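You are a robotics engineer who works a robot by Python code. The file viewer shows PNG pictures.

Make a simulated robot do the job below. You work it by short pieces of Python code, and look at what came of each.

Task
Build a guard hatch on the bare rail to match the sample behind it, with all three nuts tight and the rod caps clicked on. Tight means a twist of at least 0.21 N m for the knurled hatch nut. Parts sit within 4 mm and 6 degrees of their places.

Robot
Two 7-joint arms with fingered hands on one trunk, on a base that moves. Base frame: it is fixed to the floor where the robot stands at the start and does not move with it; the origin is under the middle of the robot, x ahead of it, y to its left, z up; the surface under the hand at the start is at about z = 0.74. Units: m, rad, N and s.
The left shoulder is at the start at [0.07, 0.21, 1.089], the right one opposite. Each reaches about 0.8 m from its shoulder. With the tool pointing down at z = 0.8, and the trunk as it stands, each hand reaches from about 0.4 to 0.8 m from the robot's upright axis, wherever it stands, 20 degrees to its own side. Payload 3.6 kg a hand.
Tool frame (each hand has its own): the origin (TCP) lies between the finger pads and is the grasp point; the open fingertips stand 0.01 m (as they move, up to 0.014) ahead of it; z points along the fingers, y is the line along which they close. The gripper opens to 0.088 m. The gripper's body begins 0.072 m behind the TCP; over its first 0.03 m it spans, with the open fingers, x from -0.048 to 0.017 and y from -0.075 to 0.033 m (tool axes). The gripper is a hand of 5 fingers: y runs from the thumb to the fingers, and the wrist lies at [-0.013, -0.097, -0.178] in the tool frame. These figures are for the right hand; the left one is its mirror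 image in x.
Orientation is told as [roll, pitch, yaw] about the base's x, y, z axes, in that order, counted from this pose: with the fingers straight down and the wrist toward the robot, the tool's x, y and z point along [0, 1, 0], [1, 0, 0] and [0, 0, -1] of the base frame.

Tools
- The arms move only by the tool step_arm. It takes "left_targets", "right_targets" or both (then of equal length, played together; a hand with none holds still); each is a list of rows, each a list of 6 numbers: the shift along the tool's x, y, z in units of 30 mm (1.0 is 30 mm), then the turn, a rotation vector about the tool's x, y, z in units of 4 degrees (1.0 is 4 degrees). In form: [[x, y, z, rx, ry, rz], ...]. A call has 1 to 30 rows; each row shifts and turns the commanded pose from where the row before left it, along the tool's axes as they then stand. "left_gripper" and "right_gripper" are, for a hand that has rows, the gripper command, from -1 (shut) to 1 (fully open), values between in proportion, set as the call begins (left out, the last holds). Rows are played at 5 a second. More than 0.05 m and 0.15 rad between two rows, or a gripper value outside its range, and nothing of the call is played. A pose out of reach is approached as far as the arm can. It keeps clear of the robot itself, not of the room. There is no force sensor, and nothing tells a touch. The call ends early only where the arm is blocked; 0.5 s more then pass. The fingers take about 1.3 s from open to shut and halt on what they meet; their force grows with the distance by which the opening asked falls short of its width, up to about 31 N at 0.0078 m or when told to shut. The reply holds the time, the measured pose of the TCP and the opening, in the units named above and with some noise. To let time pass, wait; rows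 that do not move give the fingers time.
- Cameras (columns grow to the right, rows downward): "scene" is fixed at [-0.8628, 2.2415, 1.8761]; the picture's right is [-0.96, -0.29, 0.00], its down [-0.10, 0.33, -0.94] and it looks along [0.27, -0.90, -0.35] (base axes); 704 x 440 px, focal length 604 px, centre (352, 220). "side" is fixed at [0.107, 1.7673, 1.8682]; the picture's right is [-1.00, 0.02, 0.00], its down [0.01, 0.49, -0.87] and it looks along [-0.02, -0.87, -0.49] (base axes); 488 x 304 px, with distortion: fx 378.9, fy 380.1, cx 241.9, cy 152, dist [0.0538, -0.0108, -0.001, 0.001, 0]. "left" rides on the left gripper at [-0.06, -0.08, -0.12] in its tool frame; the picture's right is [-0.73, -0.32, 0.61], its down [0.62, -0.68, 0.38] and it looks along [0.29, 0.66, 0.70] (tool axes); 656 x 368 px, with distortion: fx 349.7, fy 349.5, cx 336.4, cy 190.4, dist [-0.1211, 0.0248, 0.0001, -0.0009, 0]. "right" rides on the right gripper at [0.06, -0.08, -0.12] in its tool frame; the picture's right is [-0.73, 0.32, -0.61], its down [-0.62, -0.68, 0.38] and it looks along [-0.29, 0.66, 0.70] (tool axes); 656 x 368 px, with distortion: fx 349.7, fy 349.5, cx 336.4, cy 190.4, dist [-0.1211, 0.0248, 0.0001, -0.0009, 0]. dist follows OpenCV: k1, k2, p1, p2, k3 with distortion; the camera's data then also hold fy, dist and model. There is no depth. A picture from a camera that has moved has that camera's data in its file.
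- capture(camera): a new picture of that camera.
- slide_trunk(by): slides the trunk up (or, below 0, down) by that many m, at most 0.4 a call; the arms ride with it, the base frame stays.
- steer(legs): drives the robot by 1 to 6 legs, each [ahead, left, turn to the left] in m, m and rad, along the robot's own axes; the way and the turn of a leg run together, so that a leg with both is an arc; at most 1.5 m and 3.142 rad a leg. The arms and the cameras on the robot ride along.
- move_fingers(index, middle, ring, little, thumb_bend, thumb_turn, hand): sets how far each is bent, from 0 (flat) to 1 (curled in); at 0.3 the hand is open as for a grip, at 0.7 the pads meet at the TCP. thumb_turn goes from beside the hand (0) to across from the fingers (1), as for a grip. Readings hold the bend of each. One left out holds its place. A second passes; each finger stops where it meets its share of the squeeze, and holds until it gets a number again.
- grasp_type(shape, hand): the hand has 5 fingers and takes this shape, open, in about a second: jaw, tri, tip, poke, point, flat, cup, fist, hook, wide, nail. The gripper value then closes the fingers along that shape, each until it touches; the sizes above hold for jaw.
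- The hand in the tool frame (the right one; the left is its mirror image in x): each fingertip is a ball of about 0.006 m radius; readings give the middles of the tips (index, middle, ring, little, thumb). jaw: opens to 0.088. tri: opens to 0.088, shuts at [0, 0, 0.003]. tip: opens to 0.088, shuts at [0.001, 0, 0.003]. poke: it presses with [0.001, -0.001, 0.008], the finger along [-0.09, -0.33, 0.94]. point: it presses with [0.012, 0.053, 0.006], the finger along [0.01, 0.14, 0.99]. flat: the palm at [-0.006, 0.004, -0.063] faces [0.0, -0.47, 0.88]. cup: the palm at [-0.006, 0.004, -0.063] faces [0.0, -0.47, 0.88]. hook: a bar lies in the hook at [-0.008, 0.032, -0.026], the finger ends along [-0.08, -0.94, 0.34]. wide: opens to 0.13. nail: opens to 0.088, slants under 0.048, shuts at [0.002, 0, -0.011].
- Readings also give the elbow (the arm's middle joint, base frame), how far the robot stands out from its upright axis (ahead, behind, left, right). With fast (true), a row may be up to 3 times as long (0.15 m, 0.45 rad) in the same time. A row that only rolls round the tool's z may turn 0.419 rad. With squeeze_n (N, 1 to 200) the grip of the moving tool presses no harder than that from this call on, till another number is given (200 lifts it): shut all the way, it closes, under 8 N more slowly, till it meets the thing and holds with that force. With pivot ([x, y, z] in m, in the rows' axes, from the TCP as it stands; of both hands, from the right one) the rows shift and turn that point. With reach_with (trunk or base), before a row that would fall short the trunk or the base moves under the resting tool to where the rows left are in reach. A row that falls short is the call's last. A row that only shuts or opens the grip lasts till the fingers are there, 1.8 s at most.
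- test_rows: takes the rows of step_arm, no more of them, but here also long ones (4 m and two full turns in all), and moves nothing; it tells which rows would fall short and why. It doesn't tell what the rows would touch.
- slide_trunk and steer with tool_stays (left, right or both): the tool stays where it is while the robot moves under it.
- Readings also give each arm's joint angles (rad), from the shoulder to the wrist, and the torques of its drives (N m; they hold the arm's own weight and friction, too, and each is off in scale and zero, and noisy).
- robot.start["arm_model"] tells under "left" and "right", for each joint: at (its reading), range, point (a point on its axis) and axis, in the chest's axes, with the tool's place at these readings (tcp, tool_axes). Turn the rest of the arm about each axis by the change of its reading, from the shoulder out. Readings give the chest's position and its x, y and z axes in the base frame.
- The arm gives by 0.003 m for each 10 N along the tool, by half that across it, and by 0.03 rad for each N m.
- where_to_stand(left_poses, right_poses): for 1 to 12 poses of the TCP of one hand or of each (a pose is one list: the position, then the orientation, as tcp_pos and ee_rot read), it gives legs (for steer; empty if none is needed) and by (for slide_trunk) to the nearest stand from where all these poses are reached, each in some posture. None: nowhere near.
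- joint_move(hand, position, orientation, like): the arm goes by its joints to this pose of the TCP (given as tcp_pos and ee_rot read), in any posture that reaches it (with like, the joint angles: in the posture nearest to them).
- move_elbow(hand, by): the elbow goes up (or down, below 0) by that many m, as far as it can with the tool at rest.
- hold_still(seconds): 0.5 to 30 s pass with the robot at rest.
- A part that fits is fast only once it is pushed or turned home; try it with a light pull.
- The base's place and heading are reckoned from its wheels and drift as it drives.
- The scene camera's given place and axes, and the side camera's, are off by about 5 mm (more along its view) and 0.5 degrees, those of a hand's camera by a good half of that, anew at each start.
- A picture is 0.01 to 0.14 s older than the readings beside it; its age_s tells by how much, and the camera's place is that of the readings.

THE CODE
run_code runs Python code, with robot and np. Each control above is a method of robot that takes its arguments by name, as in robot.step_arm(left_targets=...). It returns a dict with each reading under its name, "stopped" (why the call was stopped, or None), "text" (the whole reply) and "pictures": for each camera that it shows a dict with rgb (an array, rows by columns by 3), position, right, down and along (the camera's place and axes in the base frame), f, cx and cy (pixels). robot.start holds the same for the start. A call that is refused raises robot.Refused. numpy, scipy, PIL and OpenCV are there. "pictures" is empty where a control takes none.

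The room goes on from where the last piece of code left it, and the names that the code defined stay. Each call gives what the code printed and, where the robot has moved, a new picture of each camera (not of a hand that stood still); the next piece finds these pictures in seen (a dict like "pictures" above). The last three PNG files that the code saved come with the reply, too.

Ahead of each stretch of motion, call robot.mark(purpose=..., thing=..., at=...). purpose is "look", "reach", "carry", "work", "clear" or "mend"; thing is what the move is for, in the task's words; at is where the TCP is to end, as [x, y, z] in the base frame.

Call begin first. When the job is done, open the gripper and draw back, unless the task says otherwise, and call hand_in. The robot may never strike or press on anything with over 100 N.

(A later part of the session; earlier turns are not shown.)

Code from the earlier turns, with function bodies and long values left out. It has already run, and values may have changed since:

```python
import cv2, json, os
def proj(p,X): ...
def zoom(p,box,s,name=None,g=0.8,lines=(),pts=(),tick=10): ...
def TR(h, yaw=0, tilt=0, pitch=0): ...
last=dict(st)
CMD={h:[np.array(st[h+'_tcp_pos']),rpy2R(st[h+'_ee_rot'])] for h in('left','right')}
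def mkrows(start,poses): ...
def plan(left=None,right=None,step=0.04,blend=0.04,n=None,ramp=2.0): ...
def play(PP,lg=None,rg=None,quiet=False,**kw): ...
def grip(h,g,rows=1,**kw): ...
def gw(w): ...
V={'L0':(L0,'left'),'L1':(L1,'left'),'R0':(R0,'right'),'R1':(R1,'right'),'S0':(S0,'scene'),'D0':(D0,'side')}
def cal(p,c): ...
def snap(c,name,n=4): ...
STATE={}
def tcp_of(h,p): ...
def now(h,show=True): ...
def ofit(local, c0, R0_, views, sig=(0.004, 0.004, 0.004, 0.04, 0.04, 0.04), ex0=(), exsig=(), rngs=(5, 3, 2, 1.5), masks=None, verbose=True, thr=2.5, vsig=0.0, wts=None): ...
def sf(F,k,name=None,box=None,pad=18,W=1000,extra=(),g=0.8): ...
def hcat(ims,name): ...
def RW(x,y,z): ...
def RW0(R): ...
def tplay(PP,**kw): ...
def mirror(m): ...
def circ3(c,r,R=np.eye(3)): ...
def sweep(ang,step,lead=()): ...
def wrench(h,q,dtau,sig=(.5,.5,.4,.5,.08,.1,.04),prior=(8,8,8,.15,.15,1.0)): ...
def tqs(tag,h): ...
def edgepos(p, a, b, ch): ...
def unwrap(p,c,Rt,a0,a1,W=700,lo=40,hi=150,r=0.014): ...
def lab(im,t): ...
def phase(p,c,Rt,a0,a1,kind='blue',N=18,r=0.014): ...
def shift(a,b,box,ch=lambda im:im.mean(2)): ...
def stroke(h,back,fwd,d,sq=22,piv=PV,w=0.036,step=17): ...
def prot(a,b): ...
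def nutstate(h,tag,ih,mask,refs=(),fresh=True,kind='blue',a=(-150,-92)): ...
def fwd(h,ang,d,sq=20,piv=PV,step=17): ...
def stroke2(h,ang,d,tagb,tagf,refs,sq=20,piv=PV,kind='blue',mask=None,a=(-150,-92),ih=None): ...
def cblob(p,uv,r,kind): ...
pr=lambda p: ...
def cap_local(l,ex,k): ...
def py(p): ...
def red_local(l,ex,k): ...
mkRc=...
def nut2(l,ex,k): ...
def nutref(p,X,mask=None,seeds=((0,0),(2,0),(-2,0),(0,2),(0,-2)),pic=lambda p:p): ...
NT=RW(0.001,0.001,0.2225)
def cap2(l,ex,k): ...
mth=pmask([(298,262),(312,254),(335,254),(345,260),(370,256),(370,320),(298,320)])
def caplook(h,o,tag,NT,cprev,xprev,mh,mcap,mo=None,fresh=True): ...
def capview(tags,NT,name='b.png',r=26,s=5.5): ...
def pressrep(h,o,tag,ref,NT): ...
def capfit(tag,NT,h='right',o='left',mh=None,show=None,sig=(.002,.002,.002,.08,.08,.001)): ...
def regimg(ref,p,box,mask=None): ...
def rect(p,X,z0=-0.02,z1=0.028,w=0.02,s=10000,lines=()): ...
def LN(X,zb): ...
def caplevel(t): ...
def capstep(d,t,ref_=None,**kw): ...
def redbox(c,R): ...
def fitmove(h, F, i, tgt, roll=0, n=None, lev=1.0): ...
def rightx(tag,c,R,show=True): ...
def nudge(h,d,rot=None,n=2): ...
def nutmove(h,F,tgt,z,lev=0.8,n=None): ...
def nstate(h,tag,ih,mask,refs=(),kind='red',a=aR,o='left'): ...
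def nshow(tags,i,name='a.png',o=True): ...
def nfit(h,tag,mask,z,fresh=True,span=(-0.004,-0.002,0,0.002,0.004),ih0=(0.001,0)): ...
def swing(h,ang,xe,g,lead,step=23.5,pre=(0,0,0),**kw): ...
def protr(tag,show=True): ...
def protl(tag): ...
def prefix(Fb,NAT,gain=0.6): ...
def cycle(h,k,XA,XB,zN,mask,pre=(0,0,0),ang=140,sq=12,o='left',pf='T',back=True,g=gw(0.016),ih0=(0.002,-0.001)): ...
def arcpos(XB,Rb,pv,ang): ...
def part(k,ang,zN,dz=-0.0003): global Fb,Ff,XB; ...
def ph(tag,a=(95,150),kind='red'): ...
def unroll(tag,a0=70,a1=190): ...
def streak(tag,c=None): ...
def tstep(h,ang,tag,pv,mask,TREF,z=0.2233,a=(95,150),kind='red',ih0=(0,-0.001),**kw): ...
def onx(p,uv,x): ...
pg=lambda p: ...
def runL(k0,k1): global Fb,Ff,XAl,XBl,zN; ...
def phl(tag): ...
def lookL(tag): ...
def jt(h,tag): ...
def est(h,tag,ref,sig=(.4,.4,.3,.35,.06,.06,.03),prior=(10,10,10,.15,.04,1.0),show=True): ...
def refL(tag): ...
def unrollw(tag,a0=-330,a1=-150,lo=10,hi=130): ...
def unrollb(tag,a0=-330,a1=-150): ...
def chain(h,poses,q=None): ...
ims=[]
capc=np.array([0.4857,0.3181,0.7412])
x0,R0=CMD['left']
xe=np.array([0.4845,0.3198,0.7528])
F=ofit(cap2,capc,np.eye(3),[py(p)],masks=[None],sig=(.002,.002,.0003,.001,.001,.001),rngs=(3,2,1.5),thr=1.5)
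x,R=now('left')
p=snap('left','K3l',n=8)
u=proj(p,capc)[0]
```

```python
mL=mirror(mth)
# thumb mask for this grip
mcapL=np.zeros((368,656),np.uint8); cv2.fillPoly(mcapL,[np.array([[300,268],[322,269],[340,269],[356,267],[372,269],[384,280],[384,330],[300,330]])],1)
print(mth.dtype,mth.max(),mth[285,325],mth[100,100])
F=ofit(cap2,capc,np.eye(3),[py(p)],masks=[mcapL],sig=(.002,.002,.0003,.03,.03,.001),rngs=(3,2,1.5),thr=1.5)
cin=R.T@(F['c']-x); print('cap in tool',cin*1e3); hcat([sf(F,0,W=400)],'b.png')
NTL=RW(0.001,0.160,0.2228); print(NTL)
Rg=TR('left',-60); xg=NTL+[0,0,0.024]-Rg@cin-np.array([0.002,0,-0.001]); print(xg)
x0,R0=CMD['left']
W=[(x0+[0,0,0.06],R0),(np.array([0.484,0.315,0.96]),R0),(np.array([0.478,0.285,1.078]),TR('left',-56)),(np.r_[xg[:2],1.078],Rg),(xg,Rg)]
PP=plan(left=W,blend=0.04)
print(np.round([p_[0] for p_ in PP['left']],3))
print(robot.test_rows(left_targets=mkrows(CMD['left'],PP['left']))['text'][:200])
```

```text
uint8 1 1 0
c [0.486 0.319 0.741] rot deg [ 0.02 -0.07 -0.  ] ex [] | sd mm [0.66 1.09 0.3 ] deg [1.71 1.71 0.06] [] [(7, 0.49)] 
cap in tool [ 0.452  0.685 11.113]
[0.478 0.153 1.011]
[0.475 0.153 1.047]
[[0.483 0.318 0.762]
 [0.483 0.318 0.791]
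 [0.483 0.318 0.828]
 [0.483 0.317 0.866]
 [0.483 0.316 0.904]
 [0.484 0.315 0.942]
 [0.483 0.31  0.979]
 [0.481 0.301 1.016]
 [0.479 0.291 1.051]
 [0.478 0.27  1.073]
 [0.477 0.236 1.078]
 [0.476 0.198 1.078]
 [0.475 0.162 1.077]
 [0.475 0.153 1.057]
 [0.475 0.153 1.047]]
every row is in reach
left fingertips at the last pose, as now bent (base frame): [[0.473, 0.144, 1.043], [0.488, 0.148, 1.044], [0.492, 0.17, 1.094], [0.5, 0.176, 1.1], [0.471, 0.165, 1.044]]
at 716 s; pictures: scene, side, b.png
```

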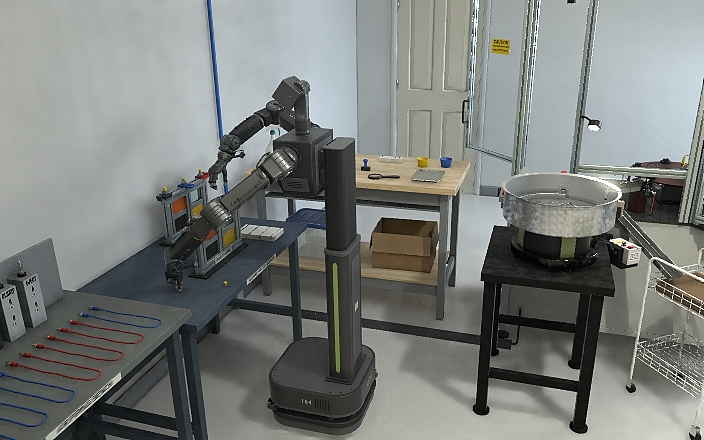

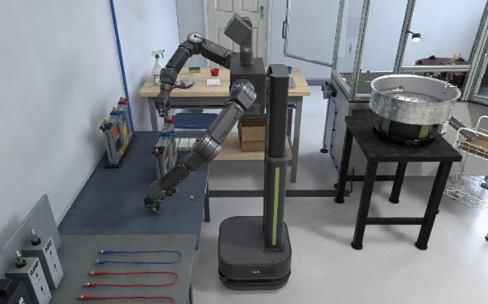

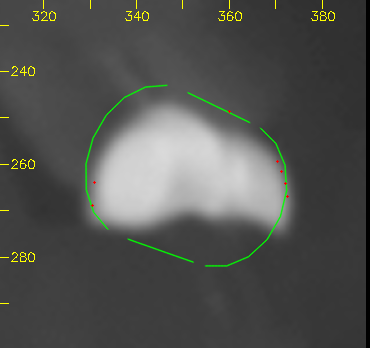

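```python
F=ofit(cap2,capc+R@[0,-0.002,0],np.eye(3),[py(p)],masks=[mcapL],sig=(.002,.002,.0003,.04,.04,.001),rngs=(4,3,2,1.5),thr=1.5)
cin=R.T@(F['c']-x); print('cap in tool',cin*1e3); hcat([sf(F,0,W=400)],'b.png')
xg=NTL+[0,0,0.024]-Rg@cin-np.array([0.002,0,-0.001]); print(xg)
W=[(x0+[0,0,0.06],R0),(np.array([0.484,0.315,0.96]),R0),(np.array([0.478,0.285,1.078]),TR('left',-56)),(np.r_[xg[:2],1.078],Rg),(xg,Rg)]
PP=plan(left=W,blend=0.04,step=0.035,ramp=2.5)
robot.mark(purpose='carry',thing='rod cap',at=[float(v) for v in (xg-[0,0,0.024])])
tplay(PP)
x,R=now('left'); print(last['left_fingertips'],last['left_width'])
Fc=caplook('left','right','K4',NTL,x+R@cin,x,mirror(mkRc),mcapL,None)
```

```text
c [0.484 0.321 0.741] rot deg [-0.12 -0.18  0.  ] ex [] | sd mm [0.44 0.32 0.3 ] deg [2.   2.21 0.06] [] [(23, 0.38)] 
cap in tool [ 0.77  -2.228 11.129]
[0.476 0.151 1.047]
t 719.8 chest [0.0068, -0.0419, 1.2703]
left pos [0.476 0.15  1.047] rpy [  0.   -0.1 -60.2] w 0.0072 | meas-cmd mm [ 0.4 -0.6 -0.7] deg [-0.1  -0.06 -0.22] q [1.588, 1.141, -1.74, 1.991, 1.686, -0.798, -0.286] elb [0.2267, 0.436, 1.2673]
left cam-implied [0.476 0.15  1.045] -cmd mm [-0.2 -0.6 -1.9] deg [-0.06  0.06 -0.32]
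[[-0.0072, 0.0058, 0.0029], [0.0086, 0.0104, 0.0034], [0.0212, -0.0043, -0.0554], [0.031, -0.0049, -0.0596], [0.0005, -0.0103, 0.0018]] 0.0072
left cam-implied [0.476 0.15  1.045] -cmd mm [-0.2 -0.6 -1.9] deg [-0.06  0.06 -0.32]
  nut ref: score 48 camera shift mm [0.4 0.6 0.1]
  nut ref: score 25 camera shift mm [-1.6 -0.8 -1.9]
c [0.478 0.153 1.035] rot deg [1.  0.3 0. ] ex [] | sd mm [0.49 0.37 0.55] deg [2.39 2.58 0.06] [] [(24, 0.22), (14, 0.8)] 
pred [-2.2 -0.6 23.1] fit [ 0.3 -0.1 23.9] tq [13.97, 0.62, 6.42, 1.07, 0.05, 0.36, 0.01]
at 720 s; pictures: scene, left, side, b.png, a.png
```

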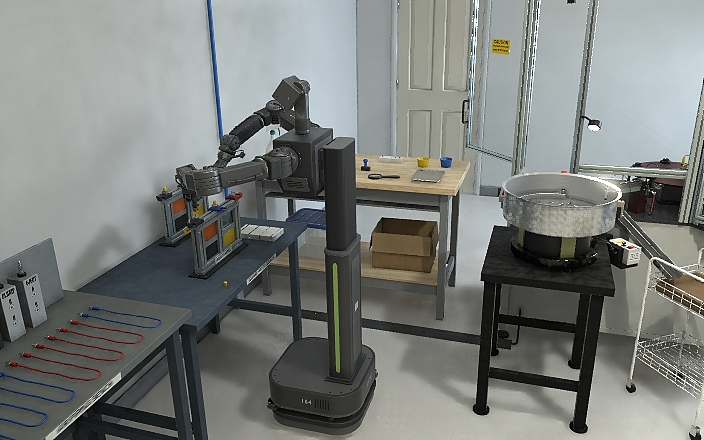

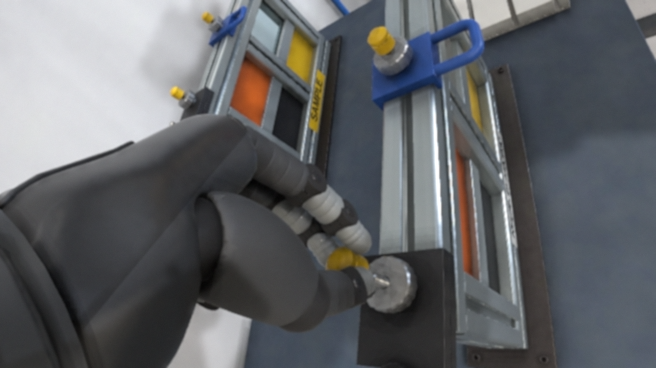

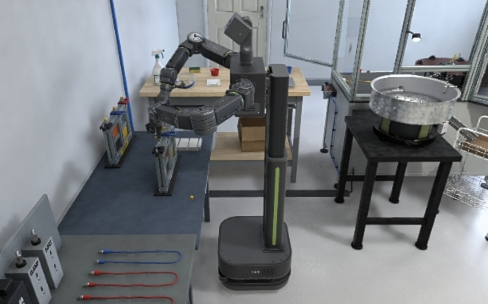

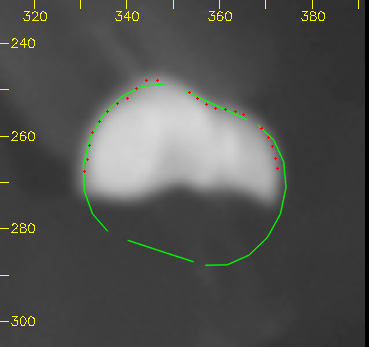

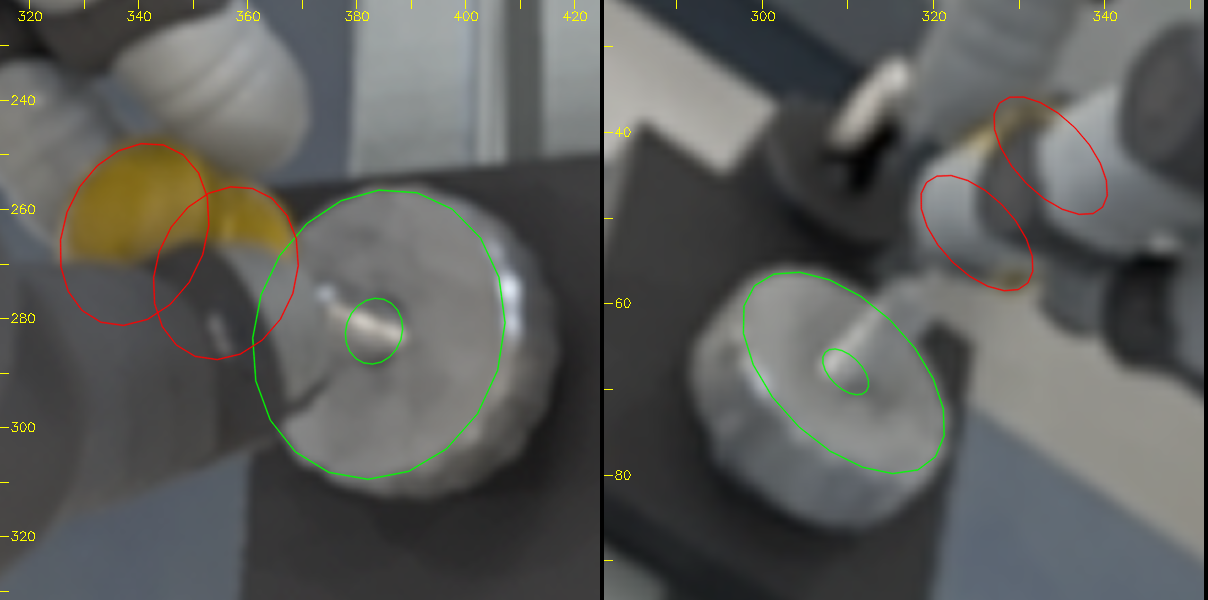

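```python
mcapL=np.zeros((368,656),np.uint8); cv2.fillPoly(mcapL,[np.array([[300,266],[322,266],[338,266],[350,262],[362,263],[380,272],[384,330],[300,330]])],1)
nudge('left',[0,0,-8],n=2)
Fc=caplook('left','right','K5',NTL,Fc['c'],Fc['x'],mirror(mkRc),mcapL,None)
print(last['left_fingertips'])
```

```text
t 720.5 chest [0.0069, -0.0421, 1.2702]
left pos [0.477 0.151 1.039] rpy [  0.1  -0.1 -60.2] w 0.0072 | meas-cmd mm [ 0.9  0.3 -0.1] deg [-0.04 -0.16 -0.22] q [1.573, 1.134, -1.744, 1.983, 1.676, -0.784, -0.29] elb [0.2253, 0.4356, 1.2669]
left cam-implied [0.476 0.15  1.038] -cmd mm [-0.2 -0.5 -1.1] deg [-0.04 -0.08 -0.38]
  nut ref: score 48 camera shift mm [1.2 0.3 0.7]
  nut ref: score 24 camera shift mm [-1.6 -0.8 -1.8]
c [0.479 0.153 1.028] rot deg [ 1.15 -0.04 -0.  ] ex [] | sd mm [0.48 0.36 0.53] deg [2.43 2.6  0.06] [] [(22, 0.19), (11, 0.57)] 
pred [ 0.3  0.  16.7] fit [ 1.5 -0.4 17.1] tq [14.04, -0.18, 6.25, 0.4, 0.05, 0.37, 0.08]
[[-0.0072, 0.0058, 0.0029], [0.0069, 0.0102, 0.003], [0.0212, -0.0043, -0.0554], [0.031, -0.0049, -0.0596], [0.0015, -0.0104, 0.0021]]
at 720 s; pictures: scene, left, side, a.png
```

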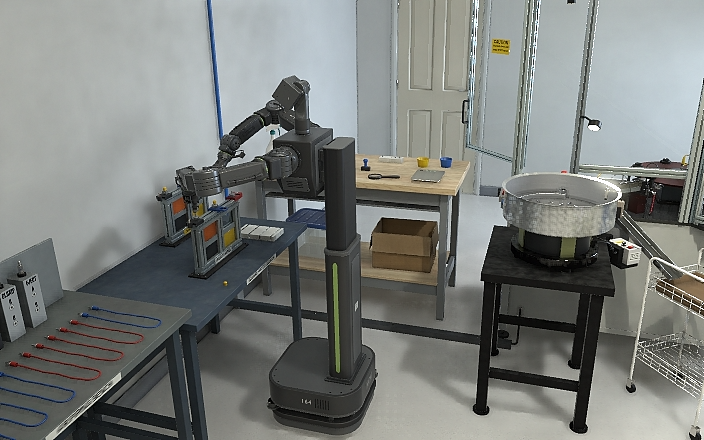

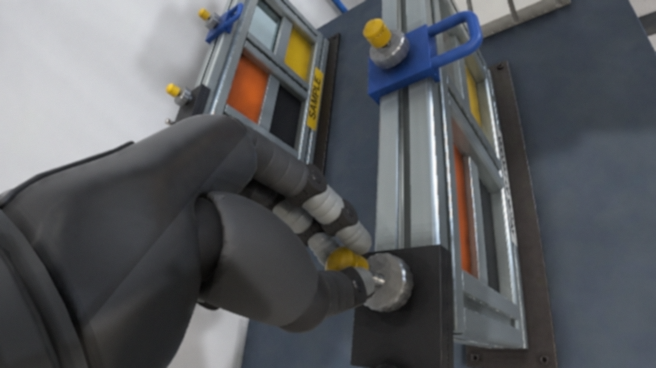

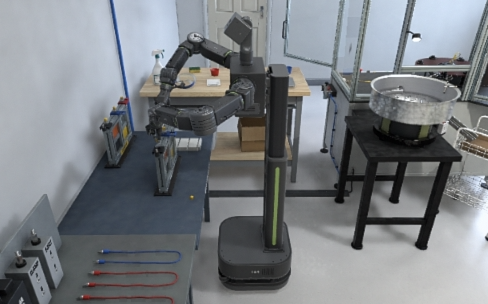

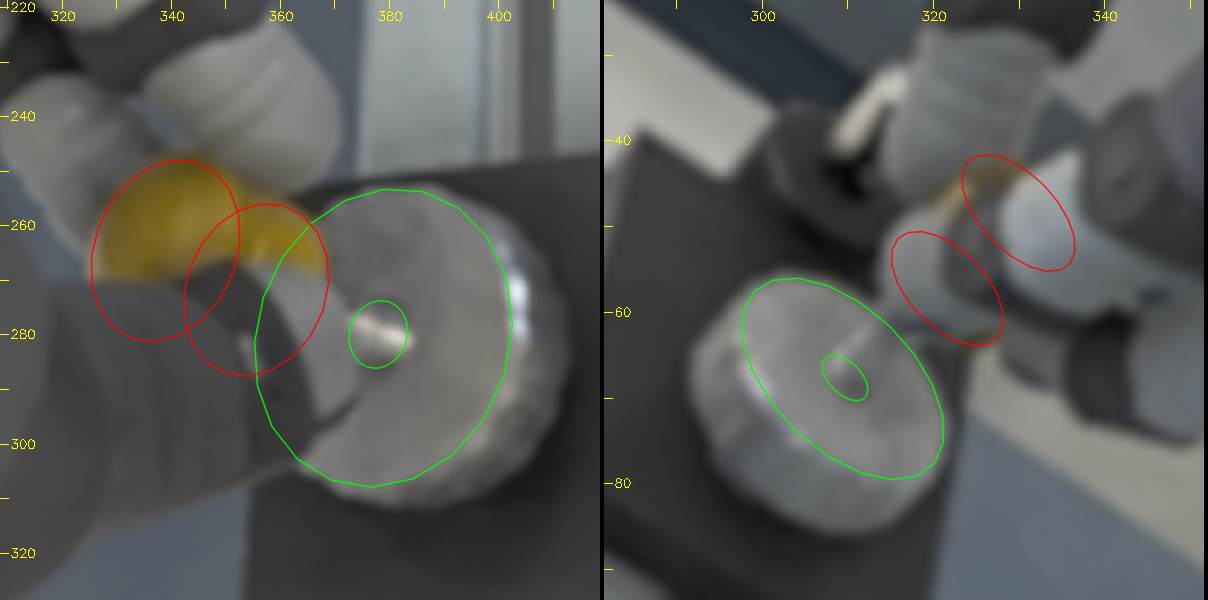

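```python
x,R=CMD['left']
play({'left':[(x+[-0.0008,0.0001,-0.002],R),(x+[-0.0009,0.0002,-0.0055],R),(x+[-0.0009,0.0002,-0.009],R)]},squeeze_n=10)
Fc=caplook('left','right','K6',NTL,Fc['c'],Fc['x'],mirror(mkRc),mcapL,None)
print(last['left_fingertips']); w=wrench('left',last['left_joint angles'],tqs('K6l','left')-tqs('K5l','left'))
```

```text
t 721.6 chest [0.0057, -0.041, 1.27]
left pos [0.476 0.151 1.031] rpy [  0.1  -0.1 -60.2] w 0.0083 | meas-cmd mm [1.  0.  0.7] deg [-0.04 -0.16 -0.22] q [1.557, 1.131, -1.749, 1.979, 1.663, -0.768, -0.291] elb [0.2253, 0.4345, 1.262]
left cam-implied [0.476 0.151 1.032] -cmd mm [0.8 0.3 1.2] deg [-0.05 -0.08 -0.26]
  nut ref: score 46 camera shift mm [ 0.2 -0.9  0.4]
  nut ref: score 20 camera shift mm [-1.5 -0.8 -1.7]
c [0.478 0.152 1.022] rot deg [ 1.02 -0.37 -0.  ] ex [] | sd mm [0.5  0.41 0.56] deg [2.51 2.61 0.06] [] [(21, 0.35), (15, 0.49)] 
pred [ 1.6  0.6 10.4] fit [ 0.9 -0.7 11. ] tq [13.21, -0.38, 5.96, 0.27, -0.02, 0.5, -0.02]
[[-0.0072, 0.0053, 0.0017], [0.0078, 0.0092, 0.0021], [0.0212, -0.0043, -0.0554], [0.031, -0.0049, -0.0596], [-0.0003, -0.0096, 0.0022]]
hand exerts F [ 1.1 -0.9 -2. ] M [-0.06 -0.01 -0.11] sd [0.96 0.84 0.99 0.13 0.14 0.1 ]
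at 722 s; pictures: scene, left, side, a.png
```

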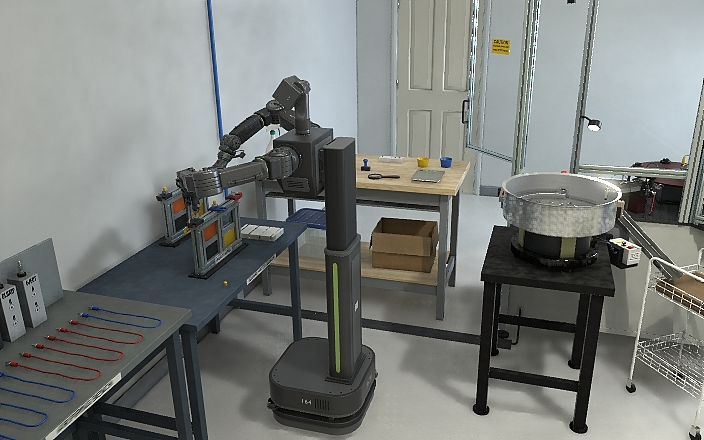

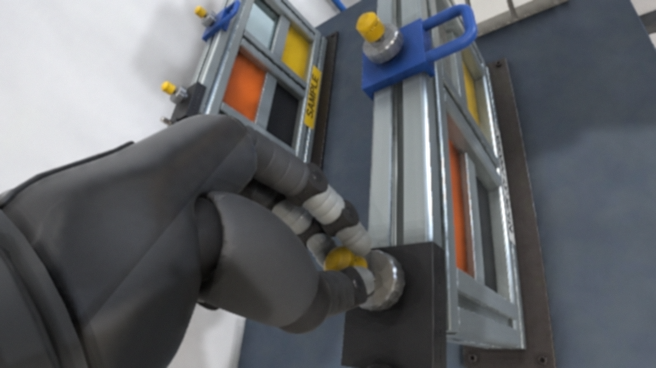

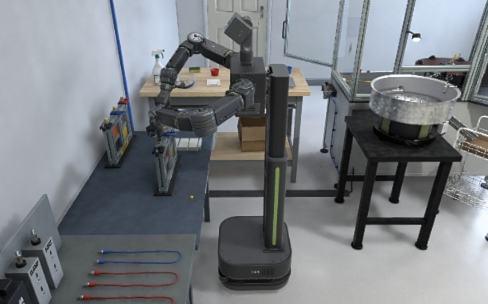

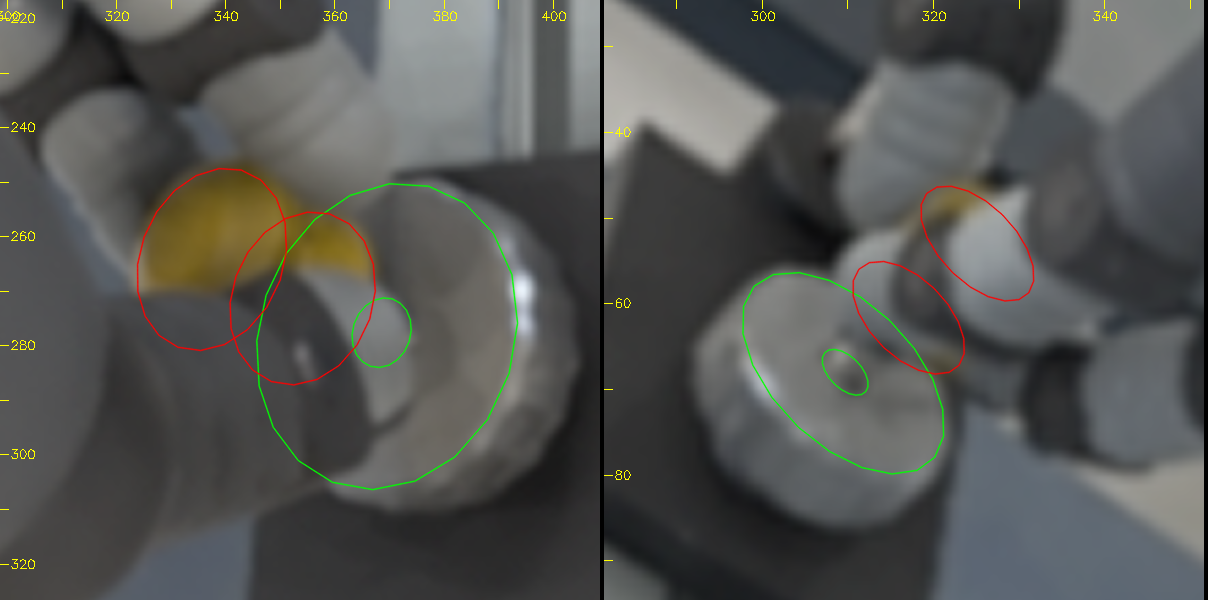

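```python
robot.mark(purpose='work',thing='rod cap',at=[0.476,0.151,1.023])
nudge('left',[0,0,-4.5],n=2)
Fc=caplook('left','right','K7',NTL,Fc['c'],Fc['x'],mirror(mkRc),mcapL,None)
print(last['left_fingertips']); w=wrench('left',last['left_joint angles'],tqs('K7l','left')-tqs('K5l','left'))
```

```text
t 722.4 chest [0.005, -0.0401, 1.2705]
left pos [0.477 0.151 1.026] rpy [  0.    0.  -60.2] w 0.0061 | meas-cmd mm [ 2.1 -0.1  0.3] deg [ 0.    0.   -0.22] q [1.545, 1.129, -1.751, 1.97, 1.662, -0.759, -0.302] elb [0.2265, 0.4362, 1.2613]
left cam-implied [0.477 0.151 1.027] -cmd mm [1.5 0.4 1. ] deg [-0.05  0.02 -0.35]
  nut ref: score 56 camera shift mm [-0.2 -0.  -0.1]
  nut ref: score 17 camera shift mm [-0.4 -0.5 -0.9]
c [0.478 0.153 1.016] rot deg [0.25 0.06 0.  ] ex [] | sd mm [0.62 0.48 0.72] deg [2.47 2.66 0.06] [] [(18, 0.33), (14, 0.74)] 
pred [ 1.5 -0.6  6.3] fit [ 0.8 -0.   5. ] tq [14.97, 0.91, 6.88, -1.2, -0.35, 0.77, -0.12]
[[-0.0065, 0.0049, 0.0023], [0.0078, 0.0092, 0.0021], [0.0212, -0.0043, -0.0554], [0.031, -0.0049, -0.0596], [-0.0005, -0.0102, 0.0031]]
hand exerts F [3.1 1.7 0.7] M [-0.14  0.   -0.16] sd [0.96 0.84 1.   0.13 0.14 0.1 ]
at 722 s; pictures: scene, left, side, a.png
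```

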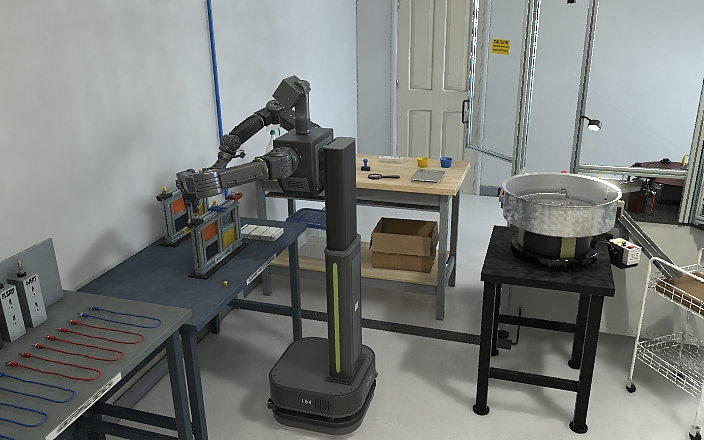

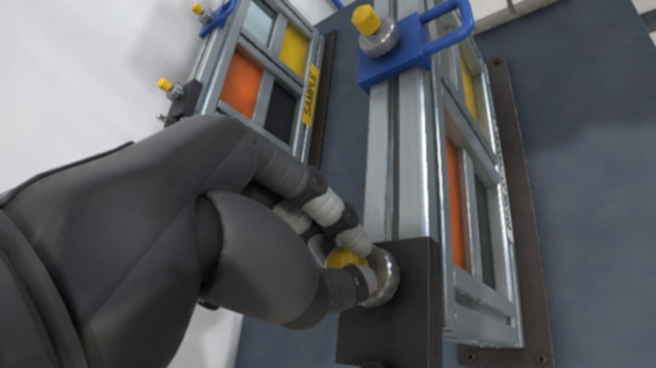

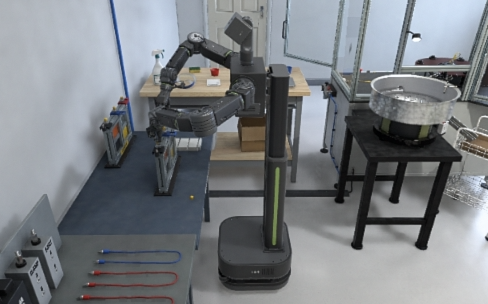

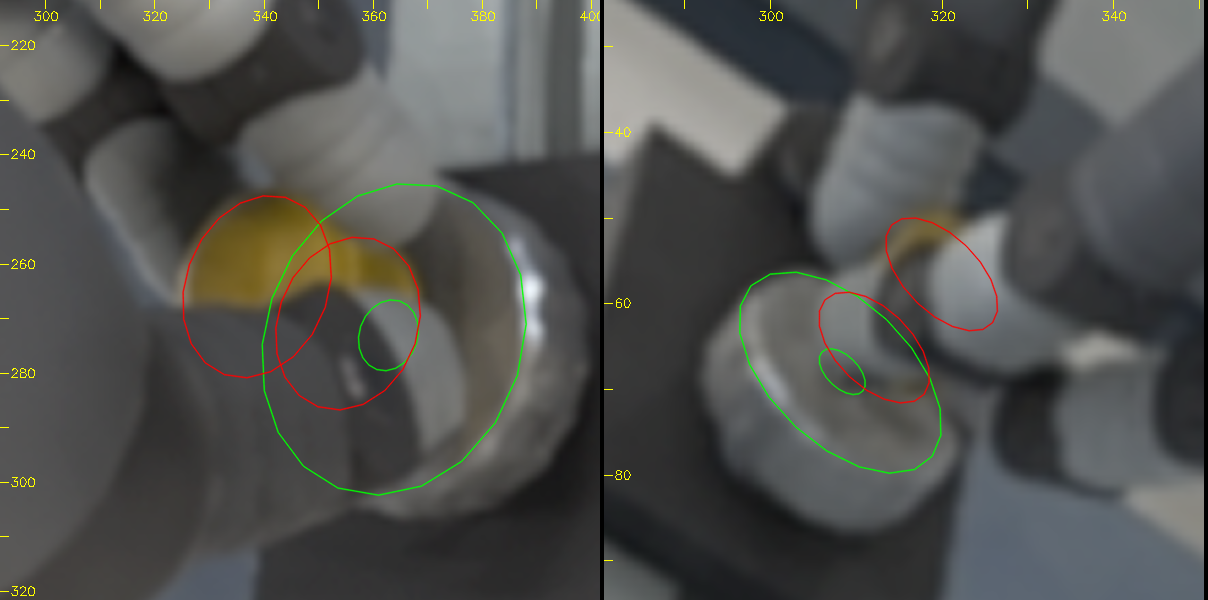

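```python
nudge('left',[-0.8,-0.3,-4],n=2)
Fc=caplook('left','right','K8',NTL,Fc['c']+[0,0,0.001],Fc['x'],mirror(mkRc),mcapL,None)
print(last['left_fingertips']); w=wrench('left',last['left_joint angles'],tqs('K8l','left')-tqs('K5l','left'))
for i in range(28,36):
    t=f'C{i}r'; print(t,end=' '); wrench('right',STATE[t][0]['right_joint angles'],tqs(t,'right')-tqs('C7r','right'))
```

```text
t 723.0 chest [0.0052, -0.0399, 1.2705]
left pos [0.477 0.151 1.025] rpy [  0.1  -0.1 -60.2] w 0.0063 | meas-cmd mm [3.1 0.  2.7] deg [-0.04 -0.16 -0.22] q [1.543, 1.127, -1.752, 1.972, 1.655, -0.756, -0.297] elb [0.2227, 0.4347, 1.2589]
left cam-implied [0.476 0.151 1.024] -cmd mm [1.9 0.3 2.4] deg [-0.01 -0.23 -0.24]
  nut ref: score 53 camera shift mm [ 0.5 -0.6  0.5]
  nut ref: score 21 camera shift mm [-2.  -0.7 -1.9]
c [0.478 0.153 1.016] rot deg [ 0.09 -0.04 -0.  ] ex [] | sd mm [0.5  0.41 0.55] deg [2.37 2.6  0.06] [] [(17, 0.26), (13, 0.62)] 
pred [ 0.4 -0.3  3.4] fit [0.2 0.1 4.9] tq [11.68, 0.24, 4.82, 0.7, -0.15, 0.43, 0.03]
[[-0.007, 0.0052, 0.0017], [0.0078, 0.0092, 0.0021], [0.0212, -0.0043, -0.0554], [0.031, -0.0049, -0.0596], [-0.0005, -0.0102, 0.0031]]
hand exerts F [ 1.4 -1.2 -5.5] M [-0.1  -0.1   0.02] sd [0.96 0.84 1.   0.13 0.14 0.1 ]
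C28r hand exerts F [-0.9 -0.4 -0.3] M [0.01 0.03 0.04] sd [0.98 0.86 1.15 0.14 0.13 0.09]
C29r hand exerts F [-2.  -1.5 -4.7] M [-0.02  0.05  0.03] sd [0.98 0.86 1.16 0.14 0.13 0.09]
C30r hand exerts F [-1.3 -1.5 -7.8] M [-0.04  0.05  0.05] sd [0.98 0.86 1.16 0.14 0.13 0.09]
C31r hand exerts F [-1.  -1.3 -8.5] M [0.05 0.09 0.13] sd [0.98 0.86 1.16 0.14 0.13 0.09]
C32r hand exerts F [ -0.9  -2.6 -10.3] M [0.05 0.06 0.07] sd [0.98 0.86 1.16 0.14 0.13 0.09]
C33r hand exerts F [-1.7 -1.2 -2.2] M [-0.03  0.04  0.03] sd [0.98 0.86 1.16 0.14 0.13 0.09]
C34r hand exerts F [-2.2  0.7  2.1] M [-0.09  0.01 -0.03] sd [0.98 0.86 1.15 0.14 0.13 0.09]
C35r hand exerts F [-2.9  0.3  5.9] M [-0.11  0.03 -0.05] sd [0.98 0.86 1.15 0.14 0.13 0.09]
at 723 s; pictures: scene, side, a.png
```

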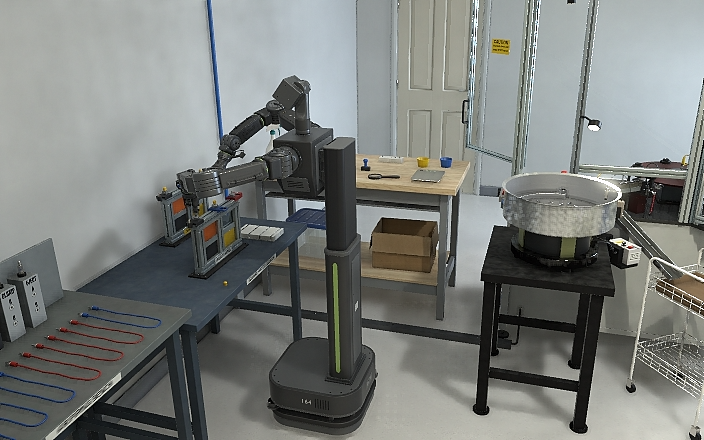

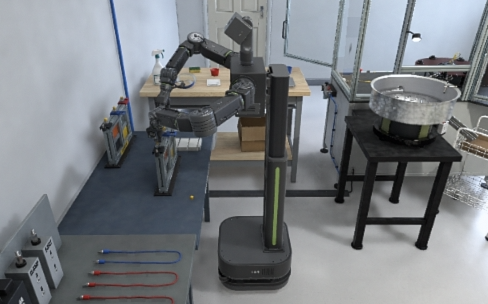

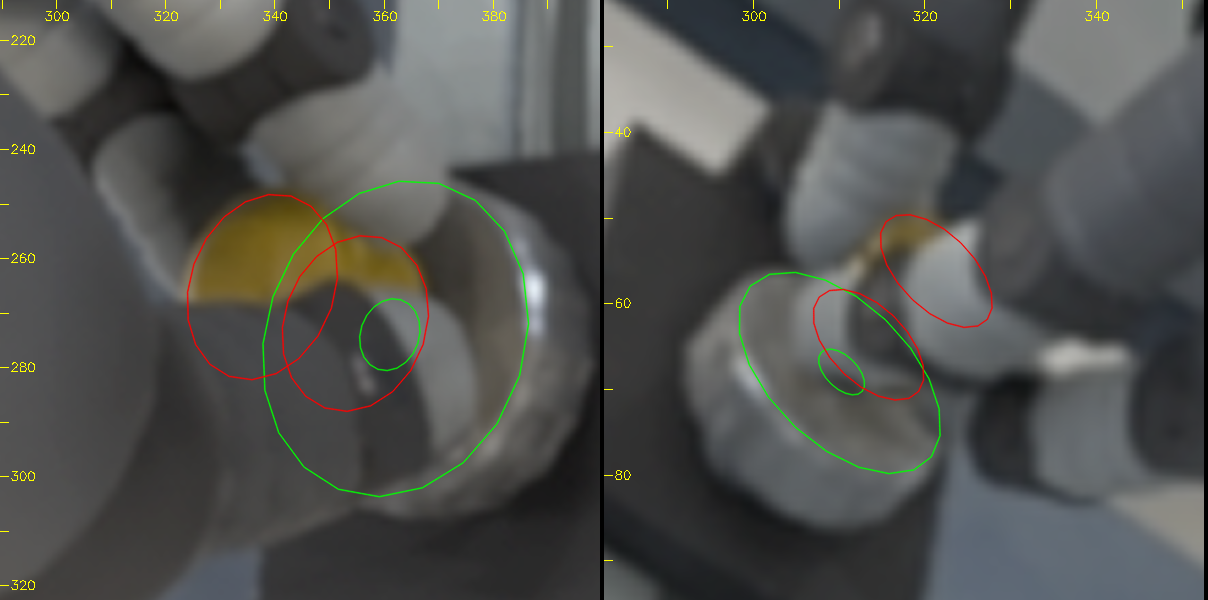

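```python
nudge('left',[-0.3,0,-4.5],n=2)
Fc=caplook('left','right','K9',NTL,NTL+[0,0,0.004],now('left')[0],mirror(mkRc),mcapL,None)
print(last['left_fingertips']); w=wrench('left',last['left_joint angles'],tqs('K9l','left')-tqs('K5l','left'))
def same(tags,box,s,name):
    hcat([zoom(cal(*V[t]),box,s) for t in tags],name)
same(['K7r','K8r','K9r'],(288,35,340,90),9,'b.png')
```

```text
t 723.6 chest [0.0045, -0.0403, 1.2706]
left pos [0.474 0.151 1.023] rpy [  0.1  -0.3 -60.3] w 0.0066 | meas-cmd mm [0.5 0.1 5.5] deg [-0.19 -0.24 -0.33] q [1.536, 1.131, -1.752, 1.974, 1.649, -0.747, -0.298] elb [0.2272, 0.4353, 1.2586]
left cam-implied [0.475 0.151 1.023] -cmd mm [1.1 0.3 5.5] deg [-0.05 -0.28 -0.28]
left cam-implied [0.475 0.151 1.023] -cmd mm [1.1 0.3 5.5] deg [-0.05 -0.28 -0.28]
  nut ref: score 52 camera shift mm [ 0.3 -0.5  0.3]
  nut ref: score 19 camera shift mm [-1.9 -0.7 -1.8]
c [0.477 0.153 1.015] rot deg [ 1.01 -0.35 -0.  ] ex [] | sd mm [0.51 0.42 0.53] deg [2.52 2.63 0.06] [] [(18, 0.23), (12, 0.68)] 
pred [ 0. -0.  4.] fit [-0.2  0.   3.9] tq [9.18, 0.56, 3.16, -0.02, -0.25, -0.02, -0.06]
[[-0.0065, 0.0051, 0.0022], [0.0078, 0.0092, 0.0021], [0.0212, -0.0043, -0.0554], [0.031, -0.0049, -0.0596], [0.0003, -0.0103, 0.003]]
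hand exerts F [  1.4  -0.8 -10.4] M [-0.19 -0.07 -0.07] sd [0.96 0.84 1.01 0.13 0.14 0.1 ]
at 724 s; pictures: scene, side, a.png, b.png
```

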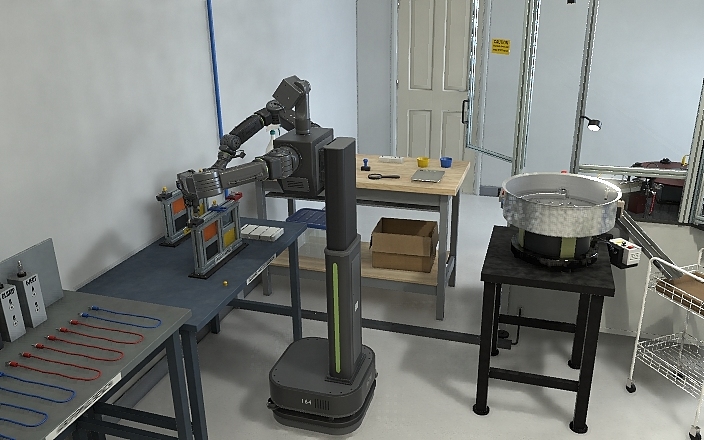

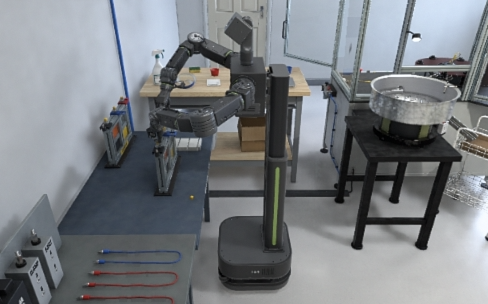

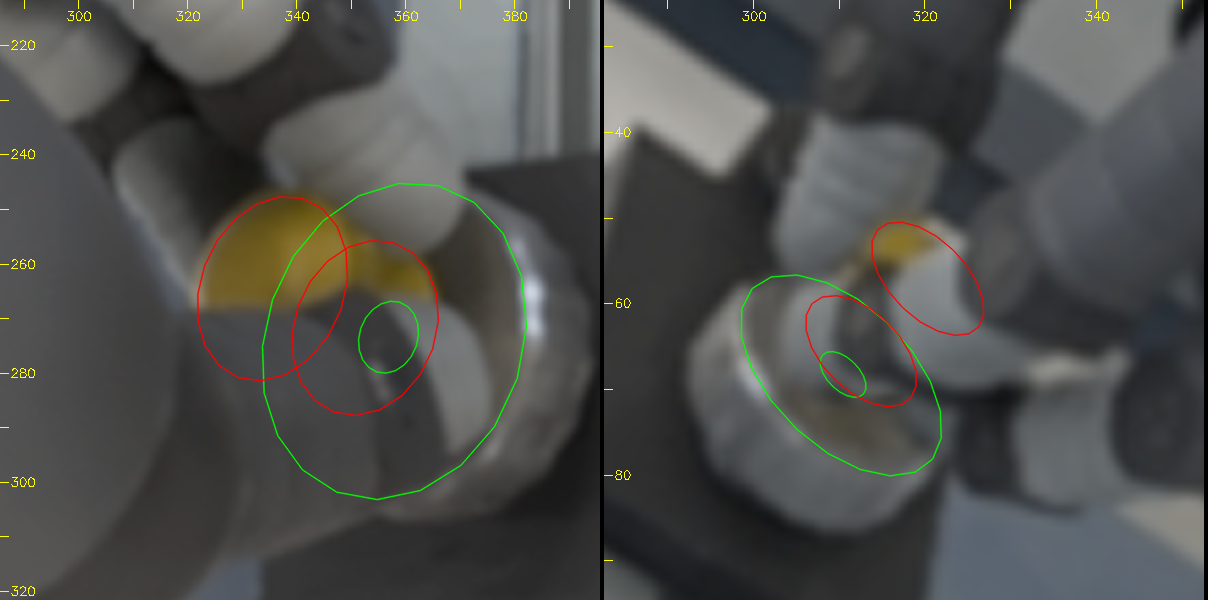

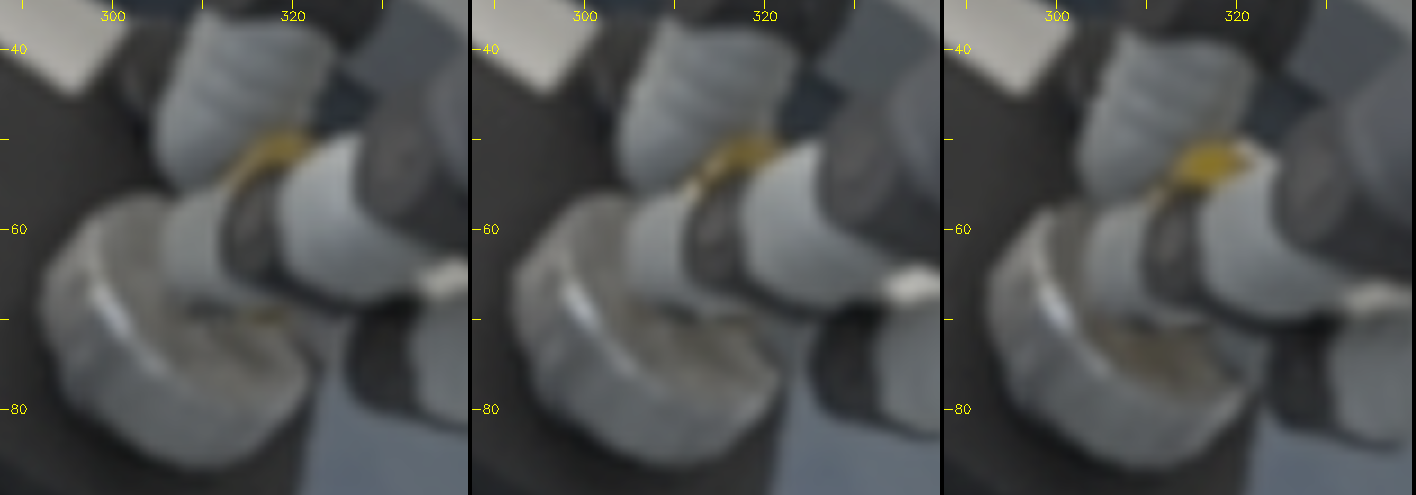

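```python
x,R=CMD['left']
play({'left':[(x+[0,0,0.003],R),(x+[0,0,0.0065],R),(x+[0,0,0.009],R)]},lg=-1,squeeze_n=2.5)
Fc=caplook('left','right','K10',NTL,NTL+[0,0,0.004],now('left')[0],mirror(mkRc),mcapL,None)
print(last['left_fingertips']); w=wrench('left',last['left_joint angles'],tqs('K10l','left')-tqs('K5l','left'))
same(['K7r','K9r','K10r'],(288,35,340,90),9,'b.png')
```

```text
t 724.8 chest [0.0064, -0.0409, 1.2699]
left pos [0.476 0.152 1.026] rpy [  0.1  -0.1 -60.4] w 0.0068 | meas-cmd mm [2.  1.3 0. ] deg [-0.07 -0.11 -0.39] q [1.541, 1.133, -1.747, 1.981, 1.651, -0.759, -0.291] elb [0.2226, 0.4347, 1.2571]
left cam-implied [0.475 0.15  1.025] -cmd mm [ 0.8 -0.4 -1.1] deg [ 0.09 -0.05 -0.29]
left cam-implied [0.475 0.15  1.025] -cmd mm [ 0.8 -0.4 -1.1] deg [ 0.09 -0.05 -0.29]
  nut ref: score 51 camera shift mm [0.6 0.5 0.3]
  nut ref: score 24 camera shift mm [-1.1 -1.1 -2.1]
c [0.477 0.153 1.016] rot deg [ 0.17 -0.16 -0.  ] ex [] | sd mm [0.54 0.37 0.58] deg [2.39 2.63 0.06] [] [(20, 0.29), (12, 0.55)] 
pred [0. 0. 4.] fit [-0.6  0.3  4.4] tq [16.91, 1.1, 8.11, 0.76, -0.01, 0.78, 0.03]
[[-0.0075, 0.0066, 0.0018], [0.0086, 0.0079, 0.0031], [0.0208, -0.0047, -0.0522], [0.0305, -0.0066, -0.0576], [-0.0001, -0.0116, 0.0033]]
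hand exerts F [-0.2  2.   6.3] M [-0.03 -0.08 -0.02] sd [0.96 0.84 1.   0.13 0.14 0.1 ]
at 725 s; pictures: scene, side, a.png, b.png
```

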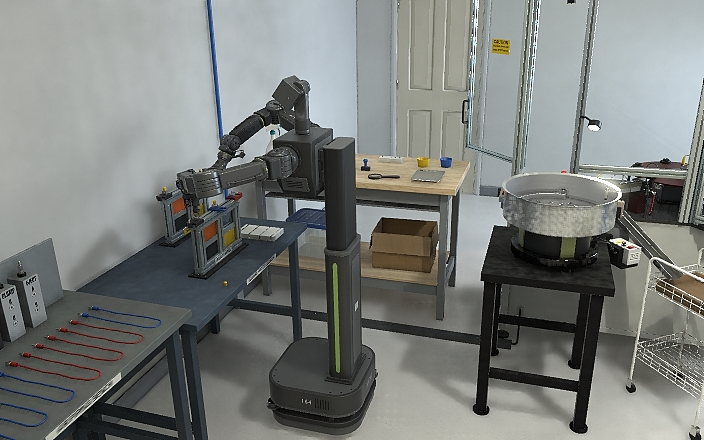

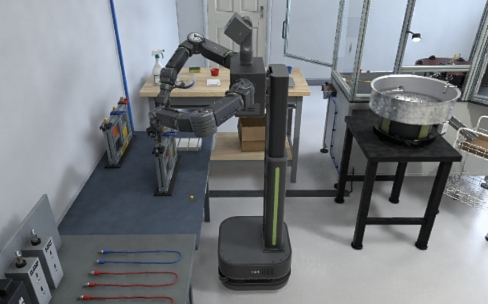

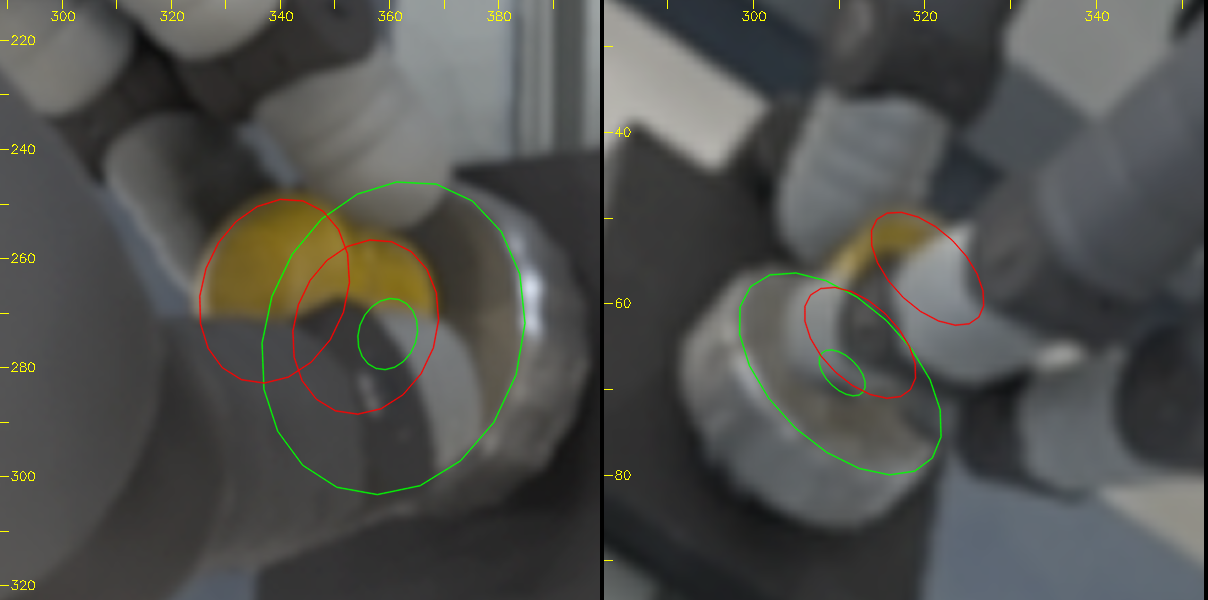

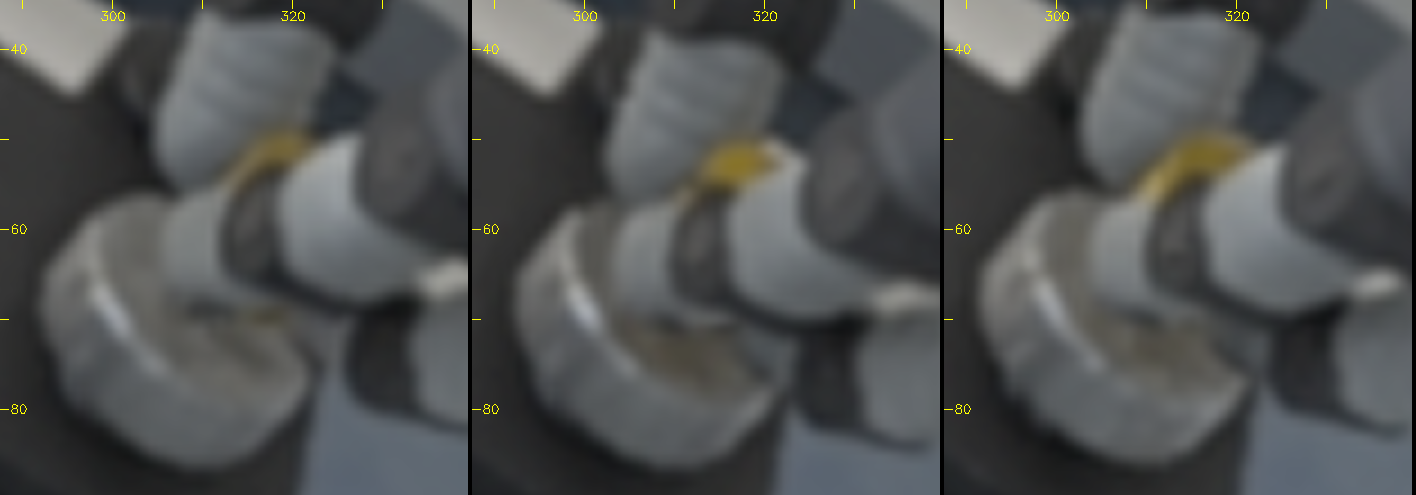

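```python
robot.mark(purpose='clear',thing='rod cap',at=[0.475,0.151,1.075])
grip('left',gw(0.034),squeeze_n=10)
Fc=caplook('left','right','K11',NTL,NTL+[0,0,0.004],now('left')[0],mirror(mkRc),None,None)
print(last['left_fingertips']); w=wrench('left',last['left_joint angles'],tqs('K10l','left')-tqs('K11l','left'))
same(['K7r','K10r','K11r'],(288,35,340,90),9,'b.png')
```

```text
t 726.4 chest [0.0065, -0.0412, 1.2699]
left pos [0.476 0.152 1.027] rpy [  0.2  -0.1 -60.4] w 0.0342 | meas-cmd mm [2.4 1.8 0.3] deg [-0.01 -0.21 -0.39] q [1.543, 1.134, -1.745, 1.981, 1.655, -0.761, -0.295] elb [0.2227, 0.4351, 1.2613]
left cam-implied [0.477 0.152 1.026] -cmd mm [ 2.6  1.2 -0.1] deg [-0.07 -0.12 -0.33]
left cam-implied [0.477 0.152 1.026] -cmd mm [ 2.6  1.2 -0.1] deg [-0.07 -0.12 -0.33]
  nut ref: score 47 camera shift mm [-0.4 -0.8 -0.1]
  nut ref: score 21 camera shift mm [ 0.8 -1.3 -1.3]
c [0.478 0.153 1.015] rot deg [0.15 0.26 0.  ] ex [] | sd mm [0.43 0.26 0.52] deg [1.88 2.35 0.06] [] [(46, 0.25), (19, 0.84)] 
pred [0. 0. 4.] fit [ 0.2 -0.2  3.6] tq [14.51, 0.47, 6.32, 0.84, 0.11, 0.3, 0.04]
[[-0.0061, 0.0233, 0.0024], [0.0069, 0.0232, 0.0035], [0.021, -0.0057, -0.0469], [0.0298, -0.0071, -0.052], [0.0002, -0.0244, 0.0034]]
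hand exerts F [0.9 1.  4.8] M [ 0.01 -0.04  0.03] sd [0.96 0.84 1.   0.13 0.14 0.1 ]
at 726 s; pictures: scene, left, side, a.png, b.png
```

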